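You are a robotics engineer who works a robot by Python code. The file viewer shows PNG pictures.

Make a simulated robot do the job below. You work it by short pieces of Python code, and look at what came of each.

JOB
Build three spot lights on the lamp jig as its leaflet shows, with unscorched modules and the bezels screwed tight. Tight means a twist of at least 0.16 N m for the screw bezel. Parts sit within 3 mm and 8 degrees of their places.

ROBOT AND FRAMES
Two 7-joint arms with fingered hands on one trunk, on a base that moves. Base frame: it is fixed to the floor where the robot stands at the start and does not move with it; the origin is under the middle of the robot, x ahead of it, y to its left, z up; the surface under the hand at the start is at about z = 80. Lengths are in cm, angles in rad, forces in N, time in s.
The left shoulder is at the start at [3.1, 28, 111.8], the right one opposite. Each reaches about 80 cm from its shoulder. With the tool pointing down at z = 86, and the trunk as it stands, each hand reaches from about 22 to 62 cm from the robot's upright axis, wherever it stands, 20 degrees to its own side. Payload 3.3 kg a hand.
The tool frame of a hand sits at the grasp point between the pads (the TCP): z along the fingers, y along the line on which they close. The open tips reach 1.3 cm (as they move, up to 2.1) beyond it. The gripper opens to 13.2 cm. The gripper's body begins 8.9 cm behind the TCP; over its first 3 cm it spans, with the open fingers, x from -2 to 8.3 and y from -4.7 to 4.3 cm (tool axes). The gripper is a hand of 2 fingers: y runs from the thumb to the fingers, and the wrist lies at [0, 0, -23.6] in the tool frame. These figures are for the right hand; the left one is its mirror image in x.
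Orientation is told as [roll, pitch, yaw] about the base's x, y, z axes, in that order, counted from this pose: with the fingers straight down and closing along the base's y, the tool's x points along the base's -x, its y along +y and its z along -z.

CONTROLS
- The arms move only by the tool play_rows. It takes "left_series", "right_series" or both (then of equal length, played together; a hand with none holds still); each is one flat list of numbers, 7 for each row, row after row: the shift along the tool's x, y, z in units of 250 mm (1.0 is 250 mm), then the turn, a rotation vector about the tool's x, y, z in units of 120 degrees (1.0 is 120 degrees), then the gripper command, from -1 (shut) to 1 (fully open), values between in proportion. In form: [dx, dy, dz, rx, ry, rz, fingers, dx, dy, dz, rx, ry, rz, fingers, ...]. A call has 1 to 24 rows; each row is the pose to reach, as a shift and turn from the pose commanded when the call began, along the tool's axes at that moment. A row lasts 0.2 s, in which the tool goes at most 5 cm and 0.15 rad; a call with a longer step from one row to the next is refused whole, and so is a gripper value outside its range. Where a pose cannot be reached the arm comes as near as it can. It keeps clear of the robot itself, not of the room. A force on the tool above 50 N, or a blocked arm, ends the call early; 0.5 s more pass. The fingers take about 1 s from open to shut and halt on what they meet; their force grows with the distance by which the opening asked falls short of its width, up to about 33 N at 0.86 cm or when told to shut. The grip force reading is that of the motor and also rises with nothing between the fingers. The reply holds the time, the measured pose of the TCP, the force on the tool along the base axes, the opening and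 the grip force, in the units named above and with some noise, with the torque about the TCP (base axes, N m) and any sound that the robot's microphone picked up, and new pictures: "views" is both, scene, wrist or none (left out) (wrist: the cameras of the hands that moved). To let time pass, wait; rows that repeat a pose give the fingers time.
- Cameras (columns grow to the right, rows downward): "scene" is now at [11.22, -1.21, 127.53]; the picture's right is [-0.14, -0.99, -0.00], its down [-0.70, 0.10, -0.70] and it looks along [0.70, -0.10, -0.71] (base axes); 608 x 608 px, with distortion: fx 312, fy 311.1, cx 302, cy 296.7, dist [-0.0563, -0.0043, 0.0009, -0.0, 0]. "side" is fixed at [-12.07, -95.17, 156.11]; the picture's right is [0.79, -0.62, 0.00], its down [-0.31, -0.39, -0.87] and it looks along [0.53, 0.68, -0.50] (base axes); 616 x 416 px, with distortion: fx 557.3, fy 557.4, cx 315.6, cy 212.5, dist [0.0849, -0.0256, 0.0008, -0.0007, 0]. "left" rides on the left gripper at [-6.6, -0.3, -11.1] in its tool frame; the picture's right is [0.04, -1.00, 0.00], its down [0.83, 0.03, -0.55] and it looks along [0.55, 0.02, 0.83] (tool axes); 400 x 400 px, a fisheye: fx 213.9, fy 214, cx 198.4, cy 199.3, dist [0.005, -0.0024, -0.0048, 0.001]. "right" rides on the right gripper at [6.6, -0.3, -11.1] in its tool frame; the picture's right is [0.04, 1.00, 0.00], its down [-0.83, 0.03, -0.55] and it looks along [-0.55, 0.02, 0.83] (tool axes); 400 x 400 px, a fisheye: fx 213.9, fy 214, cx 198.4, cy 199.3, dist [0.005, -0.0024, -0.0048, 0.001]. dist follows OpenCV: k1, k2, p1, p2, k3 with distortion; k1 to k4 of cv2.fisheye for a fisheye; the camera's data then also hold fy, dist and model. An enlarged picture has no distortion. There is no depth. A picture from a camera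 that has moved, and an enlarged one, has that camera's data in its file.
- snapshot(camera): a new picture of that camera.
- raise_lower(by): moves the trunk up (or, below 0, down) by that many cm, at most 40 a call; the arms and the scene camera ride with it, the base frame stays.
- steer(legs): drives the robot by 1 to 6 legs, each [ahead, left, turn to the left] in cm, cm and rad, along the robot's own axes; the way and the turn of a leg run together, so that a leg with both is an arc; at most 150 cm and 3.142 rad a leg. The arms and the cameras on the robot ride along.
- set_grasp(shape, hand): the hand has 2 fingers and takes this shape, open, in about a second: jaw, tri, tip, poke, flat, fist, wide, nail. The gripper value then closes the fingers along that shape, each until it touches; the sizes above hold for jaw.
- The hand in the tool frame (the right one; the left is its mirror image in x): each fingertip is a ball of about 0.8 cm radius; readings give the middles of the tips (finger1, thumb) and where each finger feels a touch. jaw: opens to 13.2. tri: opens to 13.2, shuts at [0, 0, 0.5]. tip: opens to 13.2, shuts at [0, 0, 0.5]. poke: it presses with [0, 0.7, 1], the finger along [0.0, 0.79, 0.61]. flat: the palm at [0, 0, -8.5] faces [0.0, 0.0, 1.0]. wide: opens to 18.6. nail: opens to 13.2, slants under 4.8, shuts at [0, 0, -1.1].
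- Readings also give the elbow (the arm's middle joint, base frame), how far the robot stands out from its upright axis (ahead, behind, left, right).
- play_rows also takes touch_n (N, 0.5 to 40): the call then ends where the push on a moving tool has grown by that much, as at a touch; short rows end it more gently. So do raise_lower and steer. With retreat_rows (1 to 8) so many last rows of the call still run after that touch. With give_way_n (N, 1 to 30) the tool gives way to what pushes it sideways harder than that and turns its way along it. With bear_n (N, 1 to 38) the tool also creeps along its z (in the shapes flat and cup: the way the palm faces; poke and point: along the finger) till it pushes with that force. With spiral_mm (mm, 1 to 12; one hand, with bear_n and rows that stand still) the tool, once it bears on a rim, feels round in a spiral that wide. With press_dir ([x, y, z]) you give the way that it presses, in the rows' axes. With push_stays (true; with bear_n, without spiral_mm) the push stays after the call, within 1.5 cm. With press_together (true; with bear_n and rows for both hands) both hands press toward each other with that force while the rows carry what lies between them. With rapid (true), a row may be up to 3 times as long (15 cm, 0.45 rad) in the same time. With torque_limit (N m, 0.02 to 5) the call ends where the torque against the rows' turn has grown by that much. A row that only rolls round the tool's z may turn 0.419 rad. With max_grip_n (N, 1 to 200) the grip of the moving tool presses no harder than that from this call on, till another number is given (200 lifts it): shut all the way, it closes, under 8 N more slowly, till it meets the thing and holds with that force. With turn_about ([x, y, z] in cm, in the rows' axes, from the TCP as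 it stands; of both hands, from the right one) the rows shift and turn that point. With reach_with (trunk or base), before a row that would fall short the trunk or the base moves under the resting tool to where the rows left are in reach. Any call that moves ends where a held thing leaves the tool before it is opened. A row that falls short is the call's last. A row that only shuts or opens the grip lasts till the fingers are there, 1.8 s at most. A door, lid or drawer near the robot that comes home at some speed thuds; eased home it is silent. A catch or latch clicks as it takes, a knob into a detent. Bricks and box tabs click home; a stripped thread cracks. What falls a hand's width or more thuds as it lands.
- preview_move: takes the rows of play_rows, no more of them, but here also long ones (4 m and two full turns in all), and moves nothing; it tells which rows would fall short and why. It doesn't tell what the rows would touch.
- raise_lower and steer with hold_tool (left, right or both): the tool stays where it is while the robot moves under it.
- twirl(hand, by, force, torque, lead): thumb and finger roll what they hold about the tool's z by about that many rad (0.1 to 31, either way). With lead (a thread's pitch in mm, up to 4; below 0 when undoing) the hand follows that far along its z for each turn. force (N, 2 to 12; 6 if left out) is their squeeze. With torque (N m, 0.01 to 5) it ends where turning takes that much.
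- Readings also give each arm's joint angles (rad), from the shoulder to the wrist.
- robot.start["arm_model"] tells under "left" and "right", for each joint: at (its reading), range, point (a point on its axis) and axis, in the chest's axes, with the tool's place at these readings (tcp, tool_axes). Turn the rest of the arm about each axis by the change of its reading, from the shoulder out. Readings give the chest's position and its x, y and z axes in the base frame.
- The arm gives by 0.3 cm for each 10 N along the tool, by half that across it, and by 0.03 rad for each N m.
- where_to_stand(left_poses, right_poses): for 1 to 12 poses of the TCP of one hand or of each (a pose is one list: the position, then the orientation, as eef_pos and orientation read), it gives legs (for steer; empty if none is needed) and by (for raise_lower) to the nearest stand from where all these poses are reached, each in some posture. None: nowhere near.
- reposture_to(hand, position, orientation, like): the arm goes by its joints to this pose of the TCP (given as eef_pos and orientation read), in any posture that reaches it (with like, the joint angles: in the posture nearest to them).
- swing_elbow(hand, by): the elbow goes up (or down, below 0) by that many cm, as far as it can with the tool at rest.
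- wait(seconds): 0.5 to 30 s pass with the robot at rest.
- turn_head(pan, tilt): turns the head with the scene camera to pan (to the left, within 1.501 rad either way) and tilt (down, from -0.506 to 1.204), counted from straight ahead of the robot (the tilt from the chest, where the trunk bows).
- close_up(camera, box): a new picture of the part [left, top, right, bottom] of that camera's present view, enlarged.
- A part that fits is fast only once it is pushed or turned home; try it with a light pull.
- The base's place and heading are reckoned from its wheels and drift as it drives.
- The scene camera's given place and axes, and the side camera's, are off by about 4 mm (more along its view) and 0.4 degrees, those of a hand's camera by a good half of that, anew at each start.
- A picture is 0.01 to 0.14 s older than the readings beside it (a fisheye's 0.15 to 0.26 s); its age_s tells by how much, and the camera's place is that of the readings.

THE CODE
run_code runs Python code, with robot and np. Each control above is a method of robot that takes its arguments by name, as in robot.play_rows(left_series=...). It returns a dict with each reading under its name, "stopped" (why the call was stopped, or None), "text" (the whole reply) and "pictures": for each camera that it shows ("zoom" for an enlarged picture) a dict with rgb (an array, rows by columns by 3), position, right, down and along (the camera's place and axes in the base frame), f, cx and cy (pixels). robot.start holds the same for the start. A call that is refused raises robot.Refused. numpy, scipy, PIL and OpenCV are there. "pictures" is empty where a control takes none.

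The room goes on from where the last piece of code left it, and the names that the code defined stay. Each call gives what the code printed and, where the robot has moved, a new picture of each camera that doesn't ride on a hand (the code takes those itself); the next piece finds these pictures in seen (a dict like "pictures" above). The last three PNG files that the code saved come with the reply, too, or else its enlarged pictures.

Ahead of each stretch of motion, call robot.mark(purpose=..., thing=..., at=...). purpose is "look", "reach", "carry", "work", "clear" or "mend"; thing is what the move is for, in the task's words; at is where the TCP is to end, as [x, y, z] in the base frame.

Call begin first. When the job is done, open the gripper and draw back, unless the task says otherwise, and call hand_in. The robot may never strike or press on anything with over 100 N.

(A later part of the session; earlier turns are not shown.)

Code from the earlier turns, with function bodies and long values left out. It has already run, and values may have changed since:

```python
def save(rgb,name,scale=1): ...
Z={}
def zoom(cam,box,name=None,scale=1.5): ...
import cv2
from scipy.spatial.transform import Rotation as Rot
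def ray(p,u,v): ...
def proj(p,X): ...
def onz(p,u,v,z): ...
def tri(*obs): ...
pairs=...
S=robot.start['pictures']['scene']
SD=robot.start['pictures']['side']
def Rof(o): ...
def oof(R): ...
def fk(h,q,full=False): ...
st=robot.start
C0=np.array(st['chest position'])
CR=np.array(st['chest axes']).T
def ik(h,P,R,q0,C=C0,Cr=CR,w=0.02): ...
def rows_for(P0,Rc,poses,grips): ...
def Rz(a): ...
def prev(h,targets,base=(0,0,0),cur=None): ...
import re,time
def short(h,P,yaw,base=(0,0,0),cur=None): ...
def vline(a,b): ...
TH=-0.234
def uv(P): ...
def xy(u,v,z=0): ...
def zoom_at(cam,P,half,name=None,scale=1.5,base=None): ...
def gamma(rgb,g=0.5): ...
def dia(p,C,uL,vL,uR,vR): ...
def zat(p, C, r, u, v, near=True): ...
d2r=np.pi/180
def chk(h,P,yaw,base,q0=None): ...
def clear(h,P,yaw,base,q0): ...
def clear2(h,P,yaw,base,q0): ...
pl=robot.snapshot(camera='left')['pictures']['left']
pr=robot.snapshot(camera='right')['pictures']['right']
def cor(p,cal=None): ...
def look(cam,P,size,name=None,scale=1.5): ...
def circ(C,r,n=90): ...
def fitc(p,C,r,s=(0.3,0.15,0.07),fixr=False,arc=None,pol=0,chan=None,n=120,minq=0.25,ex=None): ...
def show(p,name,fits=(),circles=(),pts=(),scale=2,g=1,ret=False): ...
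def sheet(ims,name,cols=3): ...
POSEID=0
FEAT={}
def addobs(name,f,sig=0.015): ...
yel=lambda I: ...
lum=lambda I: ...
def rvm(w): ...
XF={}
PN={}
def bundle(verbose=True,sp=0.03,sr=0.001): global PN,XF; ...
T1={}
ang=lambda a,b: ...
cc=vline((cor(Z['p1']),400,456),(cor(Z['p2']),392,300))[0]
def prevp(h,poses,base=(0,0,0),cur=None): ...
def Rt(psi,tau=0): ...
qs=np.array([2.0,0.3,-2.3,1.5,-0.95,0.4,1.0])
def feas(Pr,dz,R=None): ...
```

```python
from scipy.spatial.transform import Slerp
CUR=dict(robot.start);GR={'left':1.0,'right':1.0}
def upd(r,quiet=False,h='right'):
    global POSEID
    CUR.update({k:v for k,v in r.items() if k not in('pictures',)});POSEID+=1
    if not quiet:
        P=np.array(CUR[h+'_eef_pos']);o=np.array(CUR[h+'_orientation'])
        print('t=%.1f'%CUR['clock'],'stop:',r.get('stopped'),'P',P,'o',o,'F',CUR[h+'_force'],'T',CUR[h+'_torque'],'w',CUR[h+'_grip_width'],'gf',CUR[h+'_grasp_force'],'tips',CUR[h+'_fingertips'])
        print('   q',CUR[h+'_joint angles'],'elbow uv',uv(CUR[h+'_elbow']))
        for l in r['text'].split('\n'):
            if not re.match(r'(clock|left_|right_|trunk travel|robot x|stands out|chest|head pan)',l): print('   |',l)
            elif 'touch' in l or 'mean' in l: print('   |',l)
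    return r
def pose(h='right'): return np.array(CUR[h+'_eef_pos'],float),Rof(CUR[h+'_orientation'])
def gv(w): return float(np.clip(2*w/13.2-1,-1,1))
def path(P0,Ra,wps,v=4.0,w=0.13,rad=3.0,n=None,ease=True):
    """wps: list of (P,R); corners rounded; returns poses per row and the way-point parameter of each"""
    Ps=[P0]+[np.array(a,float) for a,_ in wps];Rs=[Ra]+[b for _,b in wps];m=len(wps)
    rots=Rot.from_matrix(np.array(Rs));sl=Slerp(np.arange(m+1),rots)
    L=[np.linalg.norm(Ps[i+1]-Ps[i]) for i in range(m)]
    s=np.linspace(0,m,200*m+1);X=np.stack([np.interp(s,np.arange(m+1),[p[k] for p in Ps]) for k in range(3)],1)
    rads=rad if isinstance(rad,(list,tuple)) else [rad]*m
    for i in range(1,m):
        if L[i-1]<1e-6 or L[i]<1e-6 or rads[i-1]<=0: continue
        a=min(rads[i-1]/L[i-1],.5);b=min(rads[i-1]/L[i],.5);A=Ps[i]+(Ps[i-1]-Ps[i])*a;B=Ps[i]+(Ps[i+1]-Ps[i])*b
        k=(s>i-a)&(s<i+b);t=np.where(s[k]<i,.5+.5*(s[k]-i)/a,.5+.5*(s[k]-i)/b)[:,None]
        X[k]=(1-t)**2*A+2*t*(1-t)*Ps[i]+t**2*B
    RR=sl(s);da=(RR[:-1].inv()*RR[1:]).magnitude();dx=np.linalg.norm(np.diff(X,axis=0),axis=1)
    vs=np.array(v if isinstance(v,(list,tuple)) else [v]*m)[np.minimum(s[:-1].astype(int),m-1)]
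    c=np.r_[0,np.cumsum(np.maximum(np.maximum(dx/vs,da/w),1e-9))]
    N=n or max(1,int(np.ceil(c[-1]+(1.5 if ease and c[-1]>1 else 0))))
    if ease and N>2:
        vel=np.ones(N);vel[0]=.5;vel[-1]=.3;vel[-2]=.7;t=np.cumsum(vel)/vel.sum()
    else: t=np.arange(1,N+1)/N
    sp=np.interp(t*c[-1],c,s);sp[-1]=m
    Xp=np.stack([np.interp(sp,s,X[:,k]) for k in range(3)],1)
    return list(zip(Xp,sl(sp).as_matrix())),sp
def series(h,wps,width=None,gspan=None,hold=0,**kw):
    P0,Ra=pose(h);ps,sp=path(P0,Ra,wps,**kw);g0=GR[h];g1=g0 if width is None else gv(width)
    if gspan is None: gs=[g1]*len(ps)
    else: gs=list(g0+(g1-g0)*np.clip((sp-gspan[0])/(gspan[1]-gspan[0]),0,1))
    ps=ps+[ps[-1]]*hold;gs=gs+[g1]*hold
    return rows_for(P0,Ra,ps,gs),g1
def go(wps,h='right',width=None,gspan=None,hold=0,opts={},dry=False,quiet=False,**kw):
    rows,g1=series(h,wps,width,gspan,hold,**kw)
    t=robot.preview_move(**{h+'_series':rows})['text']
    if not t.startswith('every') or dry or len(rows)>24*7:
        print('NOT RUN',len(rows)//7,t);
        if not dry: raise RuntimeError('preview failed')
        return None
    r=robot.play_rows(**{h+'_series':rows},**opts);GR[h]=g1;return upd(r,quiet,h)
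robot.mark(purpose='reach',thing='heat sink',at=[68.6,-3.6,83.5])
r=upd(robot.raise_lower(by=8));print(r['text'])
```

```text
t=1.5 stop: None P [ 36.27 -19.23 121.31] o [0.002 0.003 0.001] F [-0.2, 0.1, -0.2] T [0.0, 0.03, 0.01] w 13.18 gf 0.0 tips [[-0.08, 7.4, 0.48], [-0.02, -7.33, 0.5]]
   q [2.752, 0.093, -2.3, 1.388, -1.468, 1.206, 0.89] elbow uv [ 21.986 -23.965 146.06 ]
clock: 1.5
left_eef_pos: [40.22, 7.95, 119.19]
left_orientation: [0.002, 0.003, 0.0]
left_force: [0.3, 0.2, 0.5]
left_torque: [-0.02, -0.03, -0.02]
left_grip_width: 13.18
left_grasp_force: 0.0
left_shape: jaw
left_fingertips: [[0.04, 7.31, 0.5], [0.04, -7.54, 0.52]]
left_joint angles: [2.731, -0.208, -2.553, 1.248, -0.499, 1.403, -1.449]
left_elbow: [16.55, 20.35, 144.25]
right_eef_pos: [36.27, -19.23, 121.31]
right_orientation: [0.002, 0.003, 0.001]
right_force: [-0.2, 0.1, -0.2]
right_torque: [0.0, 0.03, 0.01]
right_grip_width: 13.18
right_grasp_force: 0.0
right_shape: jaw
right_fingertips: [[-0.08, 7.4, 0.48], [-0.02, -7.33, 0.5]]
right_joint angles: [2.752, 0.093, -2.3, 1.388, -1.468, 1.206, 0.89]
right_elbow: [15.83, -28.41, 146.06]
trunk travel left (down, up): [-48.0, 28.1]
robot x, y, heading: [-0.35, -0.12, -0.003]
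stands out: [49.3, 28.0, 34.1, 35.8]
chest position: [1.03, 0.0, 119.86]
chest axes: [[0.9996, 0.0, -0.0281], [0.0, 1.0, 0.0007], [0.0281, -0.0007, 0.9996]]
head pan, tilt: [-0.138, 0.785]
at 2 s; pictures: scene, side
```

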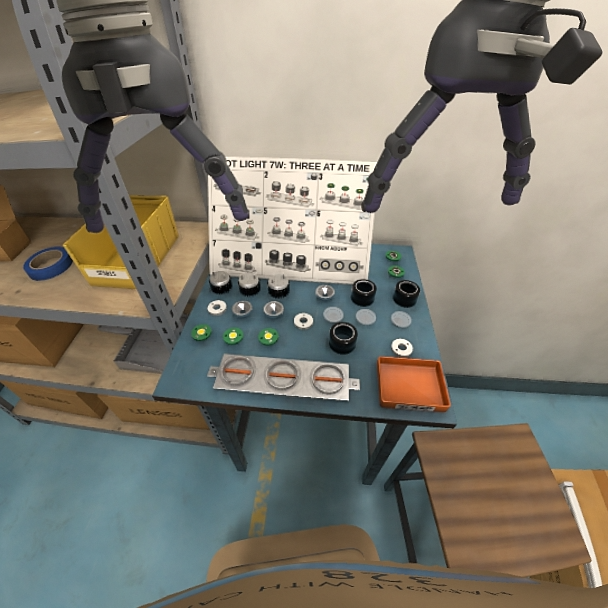

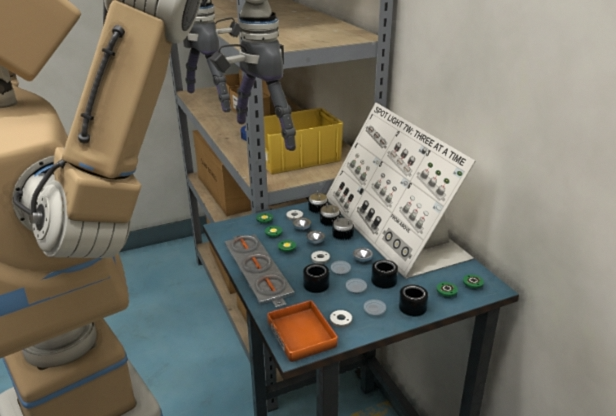

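```python
def fitfeat(cam,n,C=None,s0=.35):
    C=FEAT[n] if C is None else C
    p=look(cam,C,7 if n[0]!='B' else 8)
    if n[0]=='M': return fitc(p,C,0.69,s=(s0,.15,.06),chan=yel,pol=-1)
    if n[0]=='H': return fitc(p,C,0.95,s=(s0,.15,.06),chan=lum,pol=1)
    if n[0]=='B': return fitc(p,C,2.21,s=(s0,.15,.06),chan=lum,pol=-1)
RAD={'M':.69,'H':.95,'B':2.21}
def survey(cam,names,s0=.35,sheetname=None,verbose=True):
    ims=[]
    b=robot.snapshot(camera=cam)['pictures'][cam];b['cam']=cam;bc=cor(b)
    for n in names:
        d=FEAT[n]-bc['position'];a=np.arccos(d@bc['along']/np.linalg.norm(d));u,v=proj(bc,FEAT[n])[0];H,W=b['rgb'].shape[:2]
        if a>0.95 or not(15<u<W-15 and 15<v<H-15): continue
        try: f=fitfeat(cam,n,s0=s0)
        except Exception as e: continue
        ok=f['frac']>.85 and abs(f['r']/RAD[n[0]]-1)<.03
        if ok: addobs(n,f)
        if verbose: print(cam,n,f['C']-FEAT[n],'%.3f %.3f %.2f'%(f['r'],f['rms'],f['frac']),'' if ok else 'skip')
        if sheetname: ims.append(cv2.resize(show(f['p'],'',[f],scale=1,ret=True),(300,300),interpolation=cv2.INTER_AREA))
    if ims: sheet(ims,sheetname,5)
ALL=['M1','M2','M3','H1','H2','H3','B1','B2','B3']
for c in('scene','left','right'): survey(c,ALL,verbose=False)
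bundle()
C0=np.array(CUR['chest position']);CR=np.array(CUR['chest axes']).T
for (u,v,hd) in [(15.5,41,0)]:
    b=xy(u,v);base=(b[0],b[1],TH+hd);print(u,v,hd,base)
    for n,zs,psi,tau in [('S3',(83.5,92),42,0),('S2',(83.5,90),42,0),('S1',(83.5,90),42,-12),('N3',(84,90),58,-12),('N2',(84,90,94),0,0),('N1',(84,90,94),0,0),('N3',(84,90,94),0,0),('H3',(81.5,88),35,0),('R3',(82,90),0,0),('L3',(82,90),0,0)]:
        print(' ',n,prevp('right',[(np.r_[T1[n][:2],z],Rt(psi,tau)) for z in zs],base,CUR)[:230])
go([([26,19,108],Rof([0,0,.8]))],h='left',dry=True)
go([([40,-28,102],Rof([0,0,.5]))],dry=True)
```

```text
scene [ 0.497 -0.021  0.471  0.556 -0.01   0.114] +- [0.166 0.173 0.193 0.183 0.224 0.189]
side [-0.022 -0.062  0.559  0.24   0.044  0.257] +- [0.26  0.212 0.359 0.121 0.212 0.172]
left [-0.089 -0.111  0.309 -0.241  0.01   0.091] +- [0.162 0.171 0.189 0.29  0.2   0.228]
right [ 0.1    0.058 -0.049 -0.027  0.127  0.061] +- [0.15  0.161 0.172 0.238 0.204 0.217]
rms 0.005 worst [('M1', 'left', 1, np.float64(0.013)), ('B3', 'right', 1, np.float64(0.012)), ('M1', 'left', 0, np.float64(0.011))] XF {} cost 10.1 53
15.5 41 0 (np.float64(24.584258370723536), np.float64(36.2886241177798), -0.234)
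  S3 every row is in reach
  S2 every row is in reach
  S1 every row is in reach
  N3 every row is in reach
  N2 every row is in reach
  N1 every row is in reach
  N3 every row is in reach
  H3 every row is in reach
  R3 every row is in reach
  L3 every row is in reach
NOT RUN 8 every row is in reach
left fingertips at the last pose, as now bent (base frame): [[20.5, 24.3, 107.6], [31.2, 13.9, 107.7]]
NOT RUN 7 every row is in reach
right fingertips at the last pose, as now bent (base frame): [[36.2, -21.6, 101.7], [43.3, -34.6, 101.8]]
at 2 s; pictures: scene, side, 376_zoom.png, 378_zoom.png, 380_zoom.png
```

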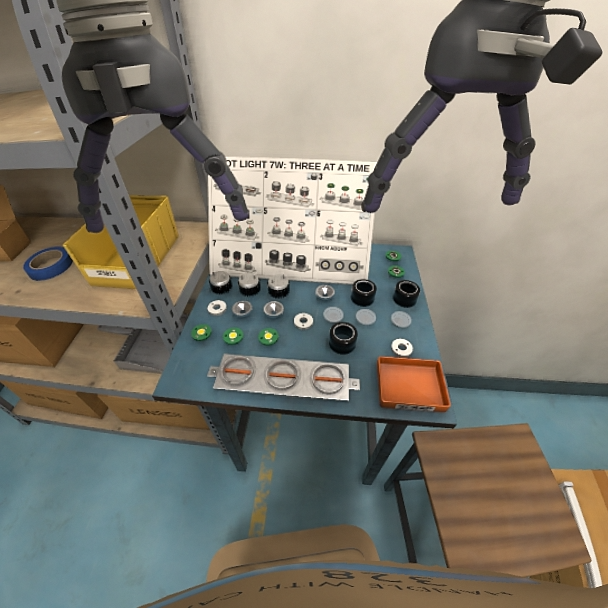

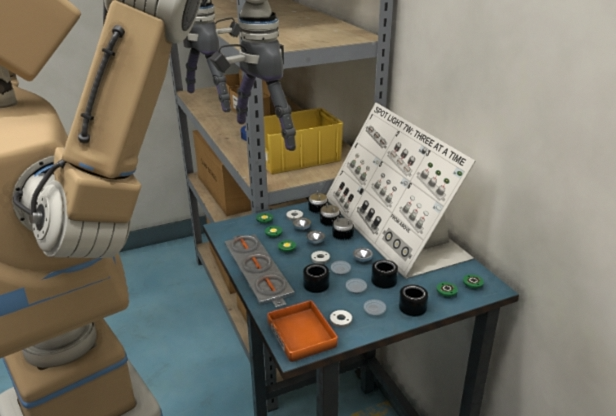

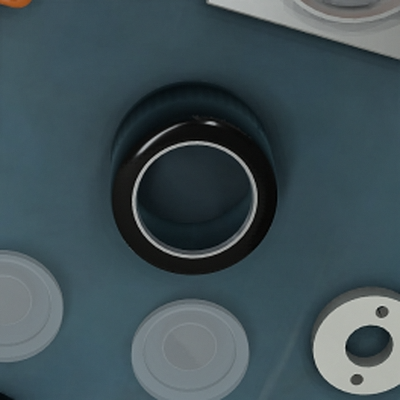

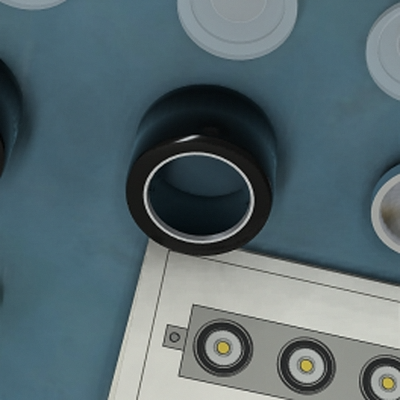

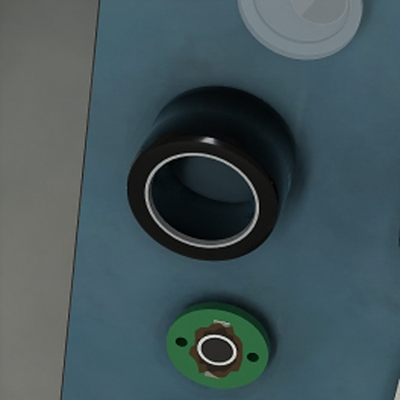

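```python
rl,gl=series('left',[([25,19,108],Rof([0,0,.8]))],width=5,n=9)
rr,gr=series('right',[([40.5,-28.3,101],Rof([0,0,42*d2r]))],width=6.8,n=9)
t=robot.preview_move(left_series=rl,right_series=rr)['text'];print(t)
assert t.startswith('every')
r=upd(robot.play_rows(left_series=rl,right_series=rr));GR.update(left=gl,right=gr)
print(r['text'])
```

```text
every row is in reach
left fingertips at the last pose, as now bent (base frame): [[19.5, 24.3, 107.6], [30.2, 13.9, 107.7]]
right fingertips at the last pose, as now bent (base frame): [[35.3, -22.9, 100.7], [45.2, -33.9, 100.8]]
t=4.5 stop: None P [ 40.22 -28.33 101.27] o [-0.006 -0.004  0.73 ] F [0.0, 0.3, -0.5] T [0.03, 0.01, -0.01] w 6.86 gf 0.1 tips [[-0.04, 4.24, 0.44], [-0.02, -4.26, 0.57]]
   q [2.33, 0.532, -2.25, 1.791, -1.18, 0.538, 0.422] elbow uv [ 32.074 -34.503 136.28 ]
   | left joints allow a turn about the tool's z of: [2.443, -3.316]
   | right joints allow a turn about the tool's z of: [2.618, -3.491]
clock: 4.5
left_eef_pos: [24.79, 19.26, 108.14]
left_orientation: [-0.005, -0.003, 0.802]
left_force: [-0.6, -0.7, -0.5]
left_torque: [0.01, 0.03, -0.04]
left_grip_width: 4.94
left_grasp_force: 0.0
left_shape: jaw
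left_fingertips: [[-0.04, 3.24, 0.47], [0.01, -3.24, 0.5]]
left_joint angles: [2.649, 0.51, -1.918, 2.365, -1.016, 0.763, -0.426]
left_elbow: [16.66, 39.85, 142.55]
right_eef_pos: [40.22, -28.33, 101.27]
right_orientation: [-0.006, -0.004, 0.73]
right_force: [0.0, 0.3, -0.5]
right_torque: [0.03, 0.01, -0.01]
right_grip_width: 6.86
right_grasp_force: 0.1
right_shape: jaw
right_fingertips: [[-0.04, 4.24, 0.44], [-0.02, -4.26, 0.57]]
right_joint angles: [2.33, 0.532, -2.25, 1.791, -1.18, 0.538, 0.422]
right_elbow: [23.2, -41.0, 136.28]
left joints allow a turn about the tool's z of: [2.443, -3.316]
right joints allow a turn about the tool's z of: [2.618, -3.491]
trunk travel left (down, up): [-48.0, 28.1]
robot x, y, heading: [-0.35, -0.12, -0.003]
stands out: [45.9, 28.0, 46.4, 48.3]
chest position: [0.99, 0.05, 119.91]
chest axes: [[0.9996, 0.0, -0.0276], [0.0, 1.0, 0.0003], [0.0276, -0.0003, 0.9996]]
head pan, tilt: [-0.138, 0.785]
at 5 s; pictures: scene, side
```

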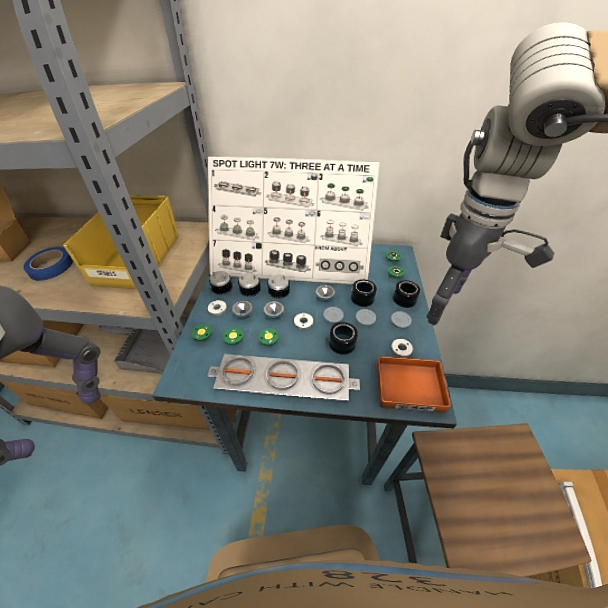

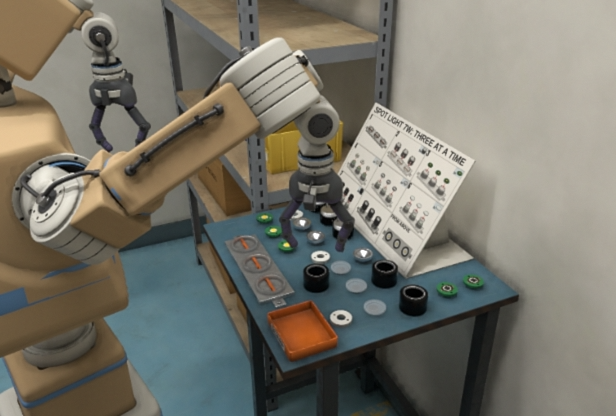

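```python
P,R=pose()
p=look('side',P+[0,0,4],17,'f1');
tips=np.array(CUR['right_fingertips'])@R.T+P
show(p,'a',pts=tips,scale=2)
p=look('scene',P+[0,0,14],42,'f2');show(p,'b',pts=tips,scale=1.5)
zoom('scene',[205,155,295,245],'c',1.3)
survey('right',ALL);survey('left',ALL);survey('scene',ALL,verbose=False);bundle()
```

```text
right M1 [-0.234  0.226  0.   ] 0.680 0.008 1.00 
right M2 [-0.233  0.225  0.   ] 0.678 0.006 1.00 
right M3 [-0.231  0.22   0.   ] 0.680 0.004 1.00 
right H1 [-0.237  0.213  0.   ] 0.931 0.007 1.00 
right H2 [-0.225  0.221  0.   ] 0.935 0.005 1.00 
right H3 [-0.219  0.203  0.   ] 0.938 0.004 1.00 
right B1 [-0.218  0.229  0.   ] 2.184 0.004 1.00 
right B2 [-0.196  0.208  0.   ] 2.180 0.006 0.96 
right B3 [-0.183  0.201  0.   ] 2.182 0.003 0.69 skip
left M3 [0.044 0.151 0.   ] 0.677 0.003 1.00 
left H2 [0.092 0.074 0.   ] 0.936 0.004 1.00 
left H3 [ 0.034 -0.056  0.   ] 0.936 0.005 1.00 
left B1 [0.046 0.011 0.   ] 2.205 0.004 1.00 
scene [0.585 0.115 0.214 0.569 0.11  0.263] +- [0.109 0.145 0.137 0.142 0.185 0.157]
side [-0.43  -0.012  0.38   0.25   0.212  0.359] +- [0.215 0.186 0.249 0.104 0.186 0.146]
left [ 0.075  0.268  0.452 -0.071 -0.2    0.168] +- [0.089 0.112 0.16  0.163 0.163 0.187]
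right [ 0.037 -0.157 -0.294 -0.039  0.03   0.245] +- [0.079 0.106 0.144 0.126 0.16  0.179]
rms 0.006 worst [('M3', 'left', 2, np.float64(0.016)), ('H2', 'left', 2, np.float64(0.015)), ('B1', 'right', 1, np.float64(0.014))] XF {} cost 17.9 74
at 5 s; pictures: a.png, b.png, c.png
```

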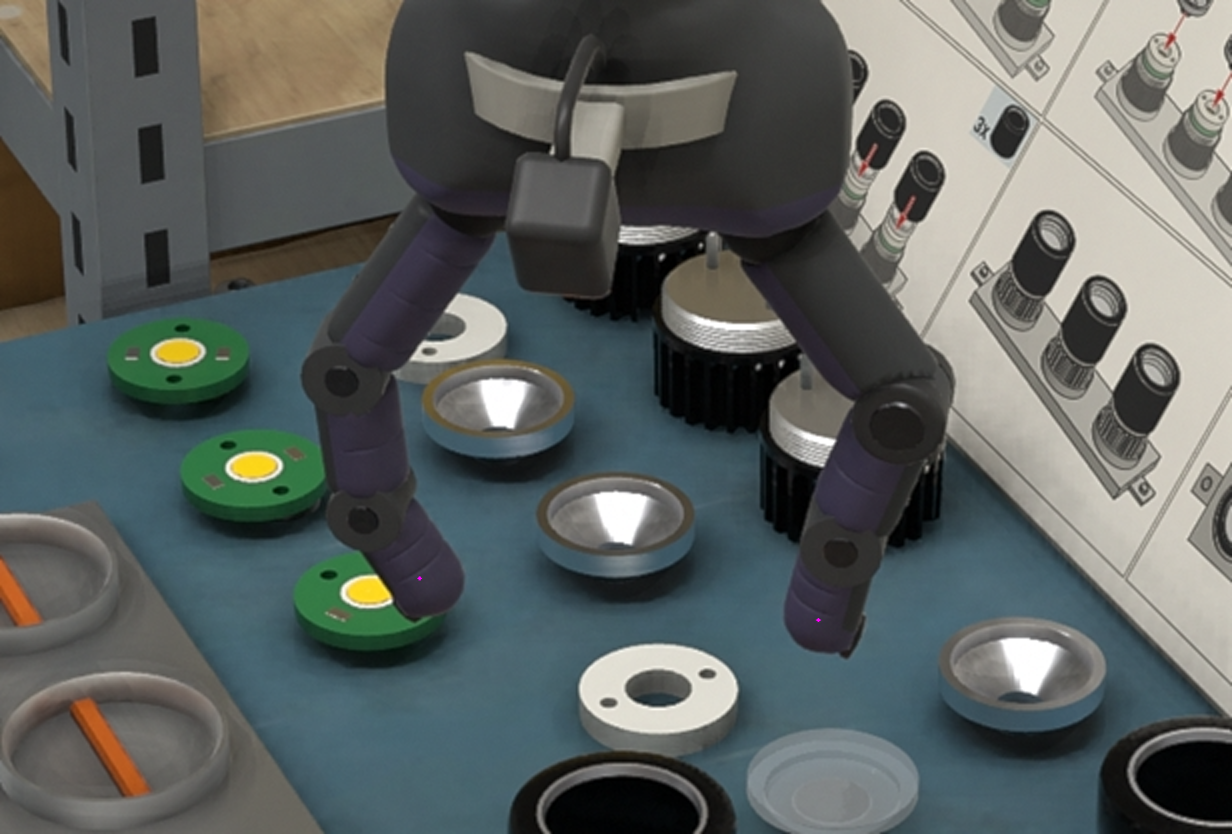

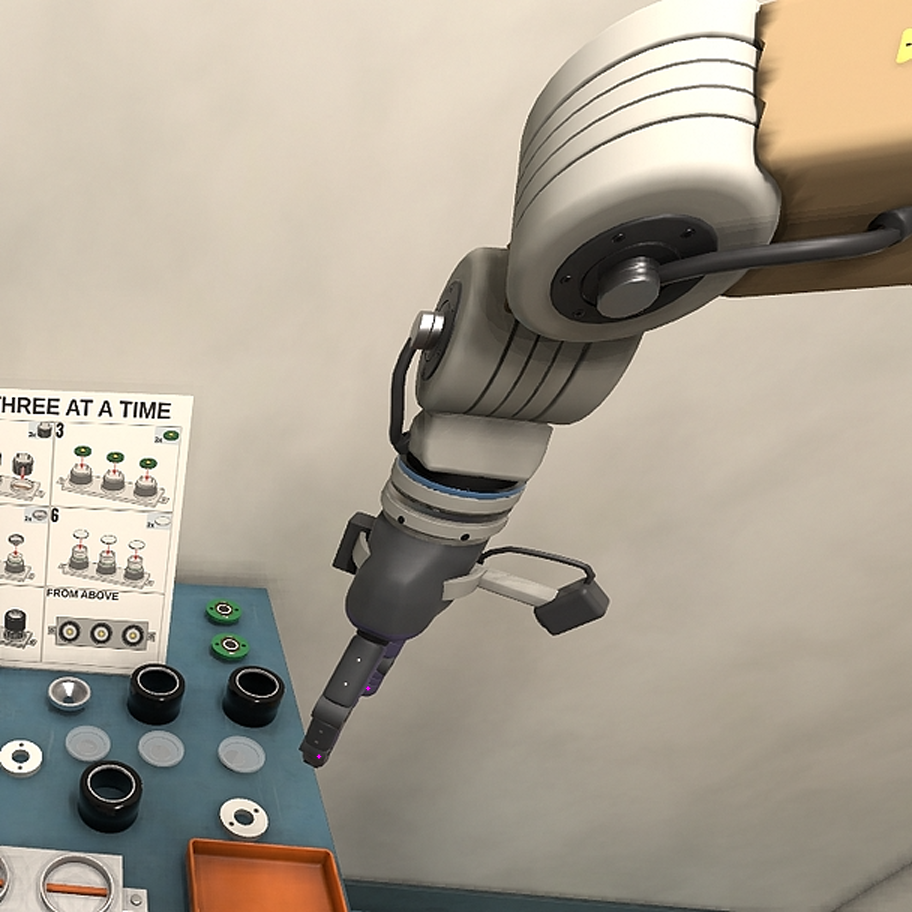

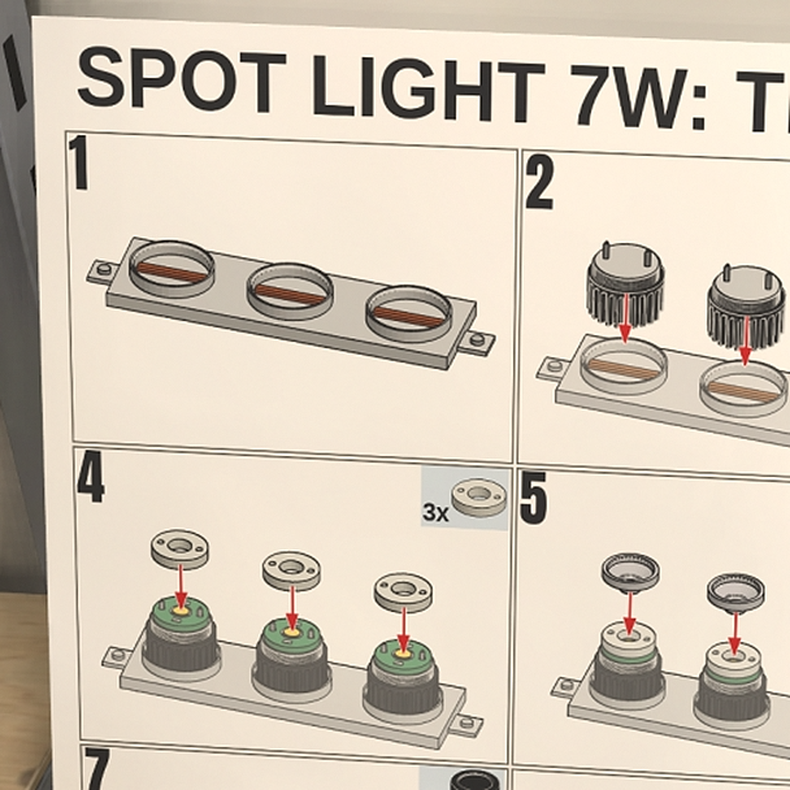

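```python
def camtool(h='right'):
    p=robot.snapshot(camera=h)['pictures'][h];P,R=pose(h);M=np.stack([p['right'],p['down'],p['along']],1)
    return R.T@(p['position']-P),R.T@M,p
a,b,p=camtool();print(a);print(b)
P=np.array(st['right_eef_pos']);R=Rof(st['right_orientation']);print(R.T@(pr['position']-P));print(R.T@np.stack([pr['right'],pr['down'],pr['along']],1))
for k,v in PN.items(): print(k,v*[1,1,1,1000,1000,1000])
bundle(2)
for h in('left','right'):
    Pc,Rc=fk(h,CUR[h+'_joint angles']);Cr=np.array(CUR['chest axes']).T;print(Cr@Pc+CUR['chest position'],oof(Cr@Rc))
```

```text
[  6.586  -0.172 -11.106]
[[ 0.041 -0.833 -0.552]
 [ 0.999  0.033  0.024]
 [-0.001 -0.552  0.834]]
[  6.66   -0.191 -11.11 ]
[[ 0.04  -0.833 -0.552]
 [ 0.999  0.032  0.024]
 [-0.002 -0.552  0.834]]
('left', 0) [ 0.    -0.019  0.005  0.181  0.465  0.284]
('left', 1) [-0.007  0.021 -0.035  0.335  0.434  0.441]
('left', 2) [ 0.007  0.002  0.033 -0.544 -0.978 -0.658]
('right', 0) [-0.012  0.001  0.012 -0.113 -0.538 -0.296]
('right', 1) [ 0.023 -0.013 -0.034  0.614  1.016  0.263]
('right', 2) [-0.01   0.01   0.02  -0.517 -0.467  0.131]
('scene', 0) [ 0.001  0.001 -0.007  0.069  0.01  -0.014]
('scene', 1) [ 0.001 -0.    -0.001  0.055 -0.013  0.045]
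('scene', 2) [ 0.002 -0.     0.009 -0.008  0.025  0.023]
scene [0.587 0.099 0.196 0.568 0.122 0.262] +- [0.109 0.145 0.137 0.142 0.185 0.157]
side [-0.444 -0.045  0.395  0.246  0.213  0.361] +- [0.215 0.186 0.249 0.104 0.186 0.146]
left [ 0.085  0.295  0.44  -0.076 -0.195  0.177] +- [0.089 0.112 0.16  0.163 0.163 0.187]
right [ 0.045 -0.145 -0.326 -0.031  0.019  0.245] +- [0.079 0.106 0.144 0.126 0.16  0.179]
rms 0.006 worst [('M3', 'left', 2, np.float64(0.016)), ('H2', 'left', 2, np.float64(0.015)), ('B1', 'right', 1, np.float64(0.014))] XF {} cost 17.1 74
B1 [ 49.641 -16.137  84.2  ] [0.07  0.066 0.17 ]
B2 [ 62.558 -24.368  84.197] [0.088 0.084 0.17 ]
B3 [ 60.734 -34.72   84.196] [0.091 0.092 0.171]
H1 [63.917 11.343 80.993] [0.109 0.094 0.172]
H2 [56.822 -8.667 80.991] [0.082 0.073 0.172]
H3 [ 46.325 -28.473  80.994] [0.073 0.072 0.172]
M1 [56.188 14.269 81.549] [0.102 0.089 0.172]
M2 [54.214  7.253 81.548] [0.091 0.079 0.171]
M3 [52.962 -0.391 81.545] [0.082 0.072 0.171]
[ 24.538  19.384 108.441] [-0.006 -0.004  0.801]
[ 40.07  -28.111 101.621] [-0.007 -0.006  0.73 ]
at 5 s; pictures: none, as the robot has not moved
```

```python
pr['cam']='right';pl['cam']='left';S['cam']='scene';SD['cam']='side'
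for z in(0,5,15,25):
    print(z,onz(cor(pr),590/2.5,177/2.5,z),onz(cor(pr),690/2.5,181/2.5,z),onz(cor(pl),480/2.5,282/2.5,z),onz(cor(pl),480/2.5,292/2.5,z),onz(cor(S),290,533,z))
print('leg',uv(onz(cor(S),234,466,0)),uv(onz(cor(S),243,467,0)))
p=look('left',[24,8,5],70,'bs');show(p,'a',scale=2,pts=[[x,y,0] for x in(20,25,30) for y in(-20,-10,0,10,20)])
```

```text
0 [25.877  1.525  0.   ] [23.477 24.898  0.   ] [23.673 12.353  0.   ] [21.306 12.481  0.   ] [27.16   0.151  0.   ]
5 [26.011  0.682  5.   ] [23.707 23.118  5.   ] [24.596 12.157  5.   ] [22.326 12.28   5.   ] [26.533  0.074  5.   ]
15 [26.279 -1.003 15.   ] [24.168 19.559 15.   ] [26.443 11.765 15.   ] [24.367 11.877 15.   ] [25.28  -0.079 15.   ]
25 [26.547 -2.689 25.   ] [24.628 15.999 25.   ] [28.29  11.372 25.   ] [26.407 11.474 25.   ] [24.027 -0.232 25.   ]
leg [45.546 30.09   0.   ] [45.556 26.609  0.   ]
at 5 s; pictures: a.png
```

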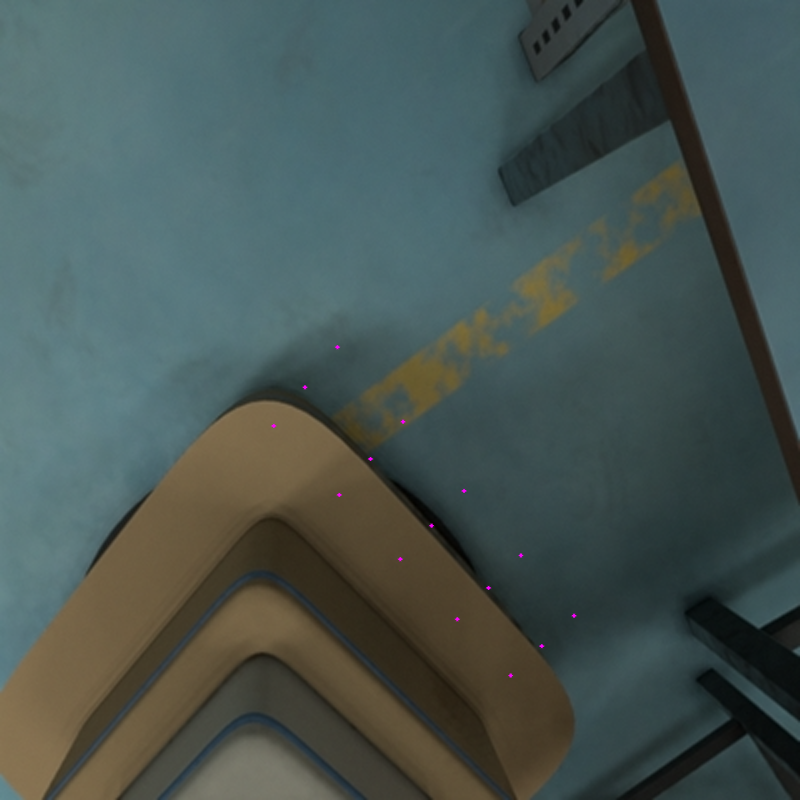

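```python
r=robot.steer(legs=[[20.0,38.7,-0.231]]);upd(r);STAND=1
print(r['robot x, y, heading'],uv(list(r['robot x, y, heading'][:2])+[0]),r['stands out'])
r=robot.turn_head(pan=-0.72,tilt=0.9);upd(r,True)
```

```text
t=7.3 stop: None P [ 56.23  -1.55 101.31] o [-0.005 -0.006  0.501] F [0.0, -0.2, 0.8] T [0.04, 0.0, 0.0] w 6.86 gf 0.2 tips [[-0.04, 4.24, 0.44], [-0.02, -4.26, 0.57]]
   q [2.332, 0.534, -2.25, 1.794, -1.182, 0.536, 0.424] elbow uv [ 38.026  -0.99  136.44 ]
[23.62, 34.98, -0.23] [14.865 39.503  0.   ] [45.8, 30.1, 46.3, 48.4]
at 9 s; pictures: scene, side
```

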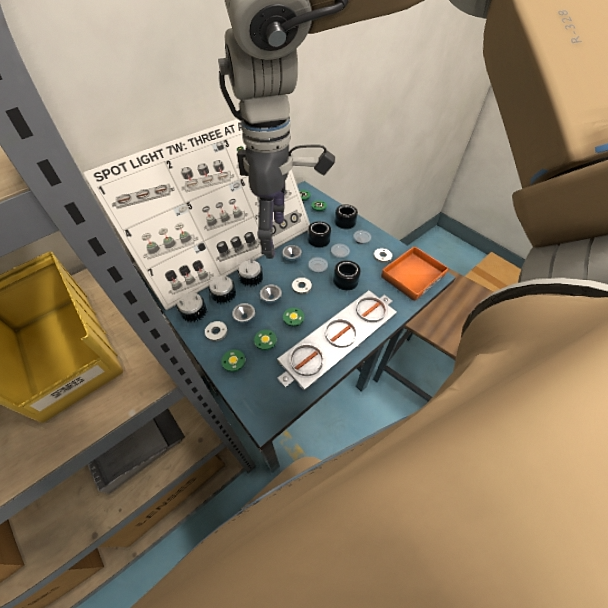

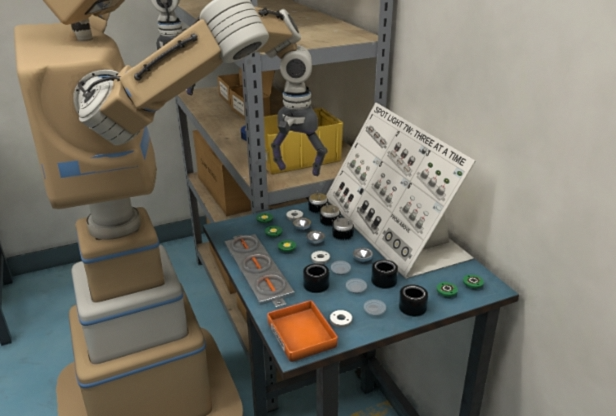

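```python
survey('scene',ALL,s0=.6);survey('right',ALL,s0=.6,sheetname='a')
p=robot.snapshot(camera='right')['pictures']['right'];save(p['rgb'],'b.png',2)
```

```text
scene M1 [-0.607 -0.512  0.   ] 0.681 0.002 1.00 
scene M2 [-0.63  -0.511  0.   ] 0.680 0.003 1.00 
scene M3 [ 0.015 -0.219  0.   ] 0.892 0.010 0.19 skip
scene H1 [-0.611 -0.532  0.   ] 0.934 0.005 1.00 
scene H2 [-0.673 -0.523  0.   ] 0.932 0.005 1.00 
scene H3 [-0.724 -0.494  0.   ] 0.928 0.006 1.00 
scene B1 [-0.692 -0.501  0.   ] 2.179 0.004 1.00 
scene B2 [-0.706 -0.513  0.   ] 2.179 0.006 1.00 
scene B3 [-0.73  -0.508  0.   ] 2.178 0.007 1.00 
right M1 [-0.573 -0.599  0.   ] 0.682 0.002 1.00 
right M2 [-0.599 -0.608  0.   ] 0.684 0.002 1.00 
right M3 [-0.143 -0.003  0.   ] 1.029 0.017 0.38 skip
right H1 [-0.571 -0.634  0.   ] 0.935 0.005 1.00 
right H2 [ 0.274 -0.095  0.   ] 1.291 0.013 0.25 skip
right B1 [-0.673 -0.669  0.   ] 2.176 0.004 1.00 
right B2 [-0.661 -0.699  0.   ] 2.174 0.003 1.00
at 9 s; pictures: a.png, b.png
```

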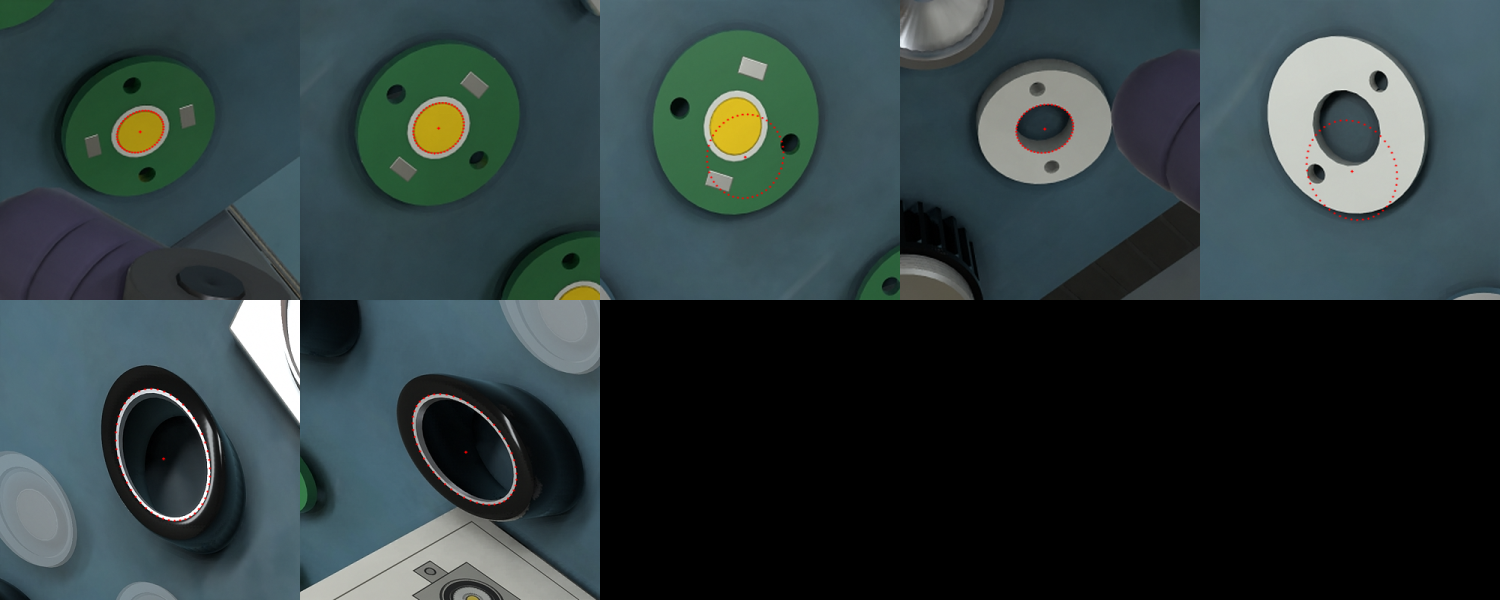

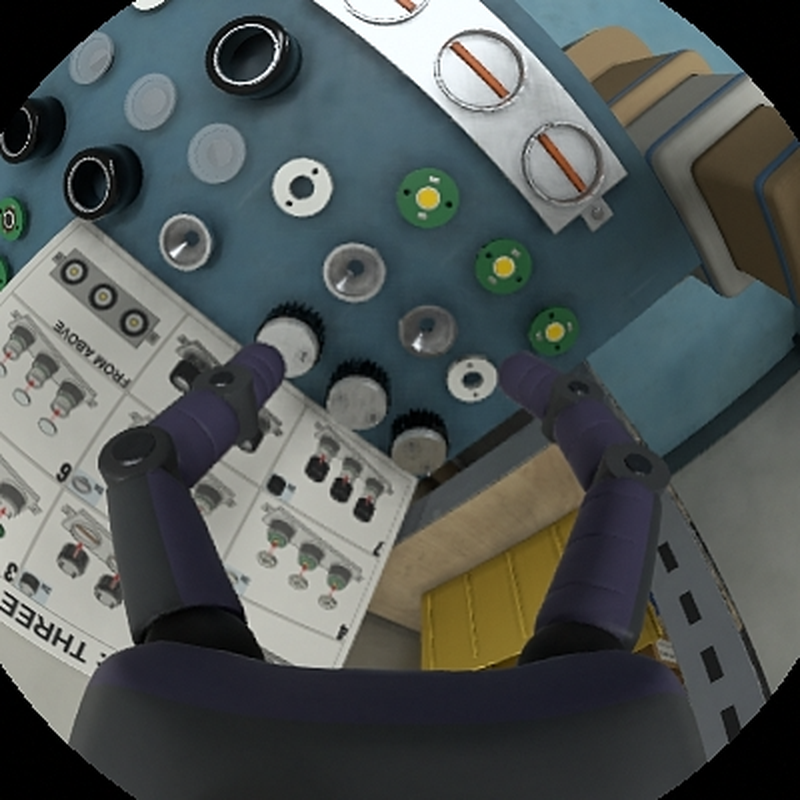

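```python
bundle(0);survey('right',['M3','H2'],verbose=False);survey('scene',['M3'],verbose=False);bundle(2,sp=.05,sr=.0015)
_cor0=cor
def cor(p,cal=None):
    q=_cor0(p,cal);s=0 if p['cam']=='side' else p.get('stand',STAND)
    if s!=STAND:
        T=XF[s];Rs=Rz(T[2]);piv=np.array([50,0,0.]);q['position']=Rs@(q['position']-piv)+piv+[T[0],T[1],0]
        for k in('right','down','along'): q[k]=Rs@q[k]
    return q
for k in('c1','c2','c3','p1'): Z[k]['stand']=0
S['stand']=0
def remap():
    for k,o in pairs.items(): T1[k]=tri(*[(cor(Z[a]),u,v) for a,u,v in o])[0]
    for k in'123': T1['S'+k]=(T1['S%sa'%k]+T1['S%sb'%k])/2;T1['H'+k]=(T1['H%sa'%k]+T1['H%sb'%k])/2
remap()
for k in sorted(T1):
    if len(k)==2: print(k,T1[k],uv(T1[k]),FEAT[k]-T1[k] if k in FEAT else '')
print('post',uv(vline((cor(Z['p1']),400,456),(cor(Z['p2']),392,300))[0]))
ims=[]
for cam,n in(('scene','N1'),('scene','N2'),('scene','N3'),('right','N1'),('right','N2'),('scene','S3')):
    p=look(cam,T1[n],8);im=show(p,'',circles=[(T1[n],2.88),(T1[n],3.1)] if n[0]=='N' else [(T1[n],2.46)],scale=600/p['rgb'].shape[1],ret=True);ims.append(im)
sheet(ims,'a',3)
```

```text
scene [0.612 0.048 0.174 0.618 0.04  0.241] +- [0.096 0.129 0.145 0.122 0.175 0.166]
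side [-0.407 -0.089  0.352  0.271  0.209  0.305] +- [0.218 0.181 0.272 0.095 0.185 0.149]
left [ 0.071  0.287  0.343 -0.09  -0.185  0.135] +- [0.096 0.118 0.156 0.183 0.17  0.2  ]
right [ 0.052 -0.133 -0.33  -0.173  0.021  0.175] +- [0.083 0.105 0.146 0.128 0.158 0.186]
rms 0.005 worst [('M3', 'left', 2, np.float64(0.013)), ('H2', 'left', 2, np.float64(0.011)), ('H3', 'left', 0, np.float64(0.011))] XF {0: array([-0.651, -0.611, -0.002])} cost 14.0 90
B1 [ 49.018 -16.73   84.246] [0.098 0.101 0.172]
B2 [ 61.932 -24.984  84.243] [0.116 0.12  0.173]
B3 [ 60.089 -35.337  84.242] [0.131 0.137 0.173]
H1 [63.364 10.746 81.041] [0.092 0.084 0.176]
H2 [56.219 -9.267 81.039] [0.093 0.093 0.176]
H3 [ 45.677 -29.06   81.042] [0.118 0.12  0.176]
M1 [55.636 13.688 81.59 ] [0.084 0.077 0.175]
M2 [53.644  6.669 81.59 ] [0.082 0.077 0.175]
M3 [52.375 -0.98  81.588] [0.084 0.081 0.175]
B1 [ 49.019 -16.724  84.264] [51.561 -4.903 84.264] [-0.001 -0.005 -0.018]
B2 [ 61.939 -24.966  84.233] [66.039 -9.924 84.233] [-0.006 -0.018  0.01 ]
B3 [ 60.086 -35.32   84.249] [ 66.638 -20.425  84.249] [ 0.003 -0.018 -0.007]
H1 [63.339 10.737 81.07 ] [59.123 25.13  81.07 ] [ 0.025  0.009 -0.029]
H2 [56.209 -9.251 81.065] [56.822  4.034 81.065] [ 0.01  -0.016 -0.026]
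H3 [ 45.683 -29.049  81.054] [ 51.174 -17.665  81.054] [-0.006 -0.011 -0.012]
L1 [ 56.488 -16.309  81.748] [58.73  -2.767 81.748] 
L2 [ 54.718 -23.577  81.768] [ 58.694 -10.247  81.768] 
L3 [ 52.818 -31.409  81.767] [ 58.662 -18.306  81.767] 
M1 [55.573 13.647 81.684] [50.895 26.161 81.684] [ 0.063  0.042 -0.094]
M2 [53.598  6.639 81.654] [50.598 18.886 81.654] [ 0.046  0.03  -0.064]
M3 [52.322 -1.002 81.667] [51.129 11.157 81.667] [ 0.052  0.022 -0.08 ]
N1 [44.439  5.66  82.012] [41.916 15.81  82.012] 
N2 [42.344 -3.046 81.952] [41.896  6.856 81.952] 
N3 [ 40.261 -11.774  81.887] [41.893 -2.118 81.887] 
R1 [61.093  4.53  82.152] [58.377 18.572 82.152] 
R2 [59.86  -2.767 82.103] [58.87  11.189 82.103] 
R3 [ 63.802 -15.798  82.143] [65.726 -0.574 82.143] 
S1 [70.886  9.959 84.073] [66.645 26.124 84.073] 
S2 [69.083  2.69  84.074] [66.577 18.635 84.074] 
S3 [67.278 -4.582 84.082] [66.507 11.143 84.082] 
post [50.91  33.084 96.288]
at 9 s; pictures: a.png
```

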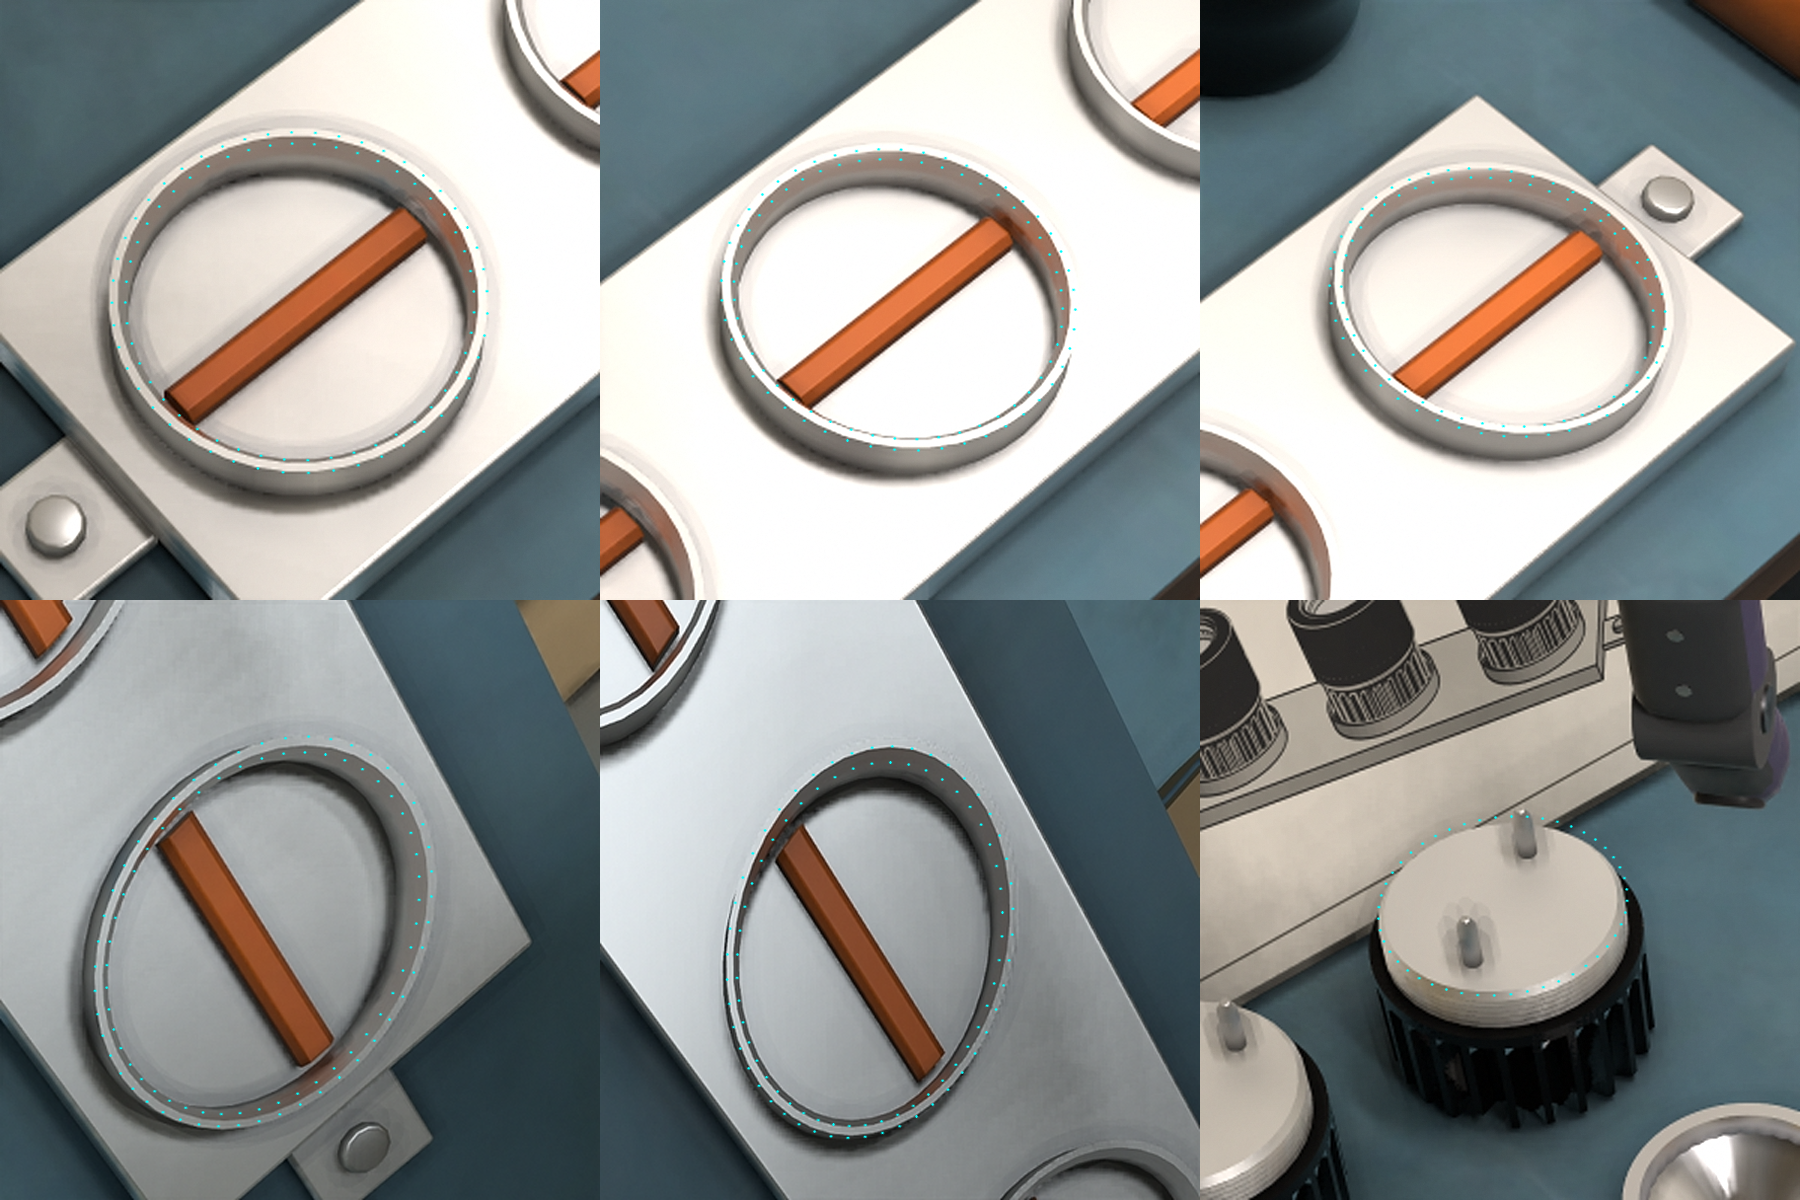

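```python
def tipsw(h='right'):
    P,R=pose(h);return np.array(CUR[h+'_fingertips'])@R.T+P
def ballpts(p,X,r=.8,n=40):
    pc=cor(p);d=X-pc['position'];D=np.linalg.norm(d);d/=D;e1=np.cross(d,[.1,.2,1]);e1/=np.linalg.norm(e1);e2=np.cross(d,e1)
    k=r*D/np.sqrt(D*D-r*r);return np.array([X+k*(np.cos(a)*e1+np.sin(a)*e2) for a in np.linspace(0,2*np.pi,n,endpoint=False)])
ims=[]
for cam in('right','side','scene'):
  for X in tipsw():
    p=look(cam,X,5);ims.append(show(p,'',pts=np.r_[ballpts(p,X),[X]],scale=600/p['rgb'].shape[1],g=.6,ret=True))
sheet(ims,'a',2)
```

```text
at 9 s; pictures: a.png
```

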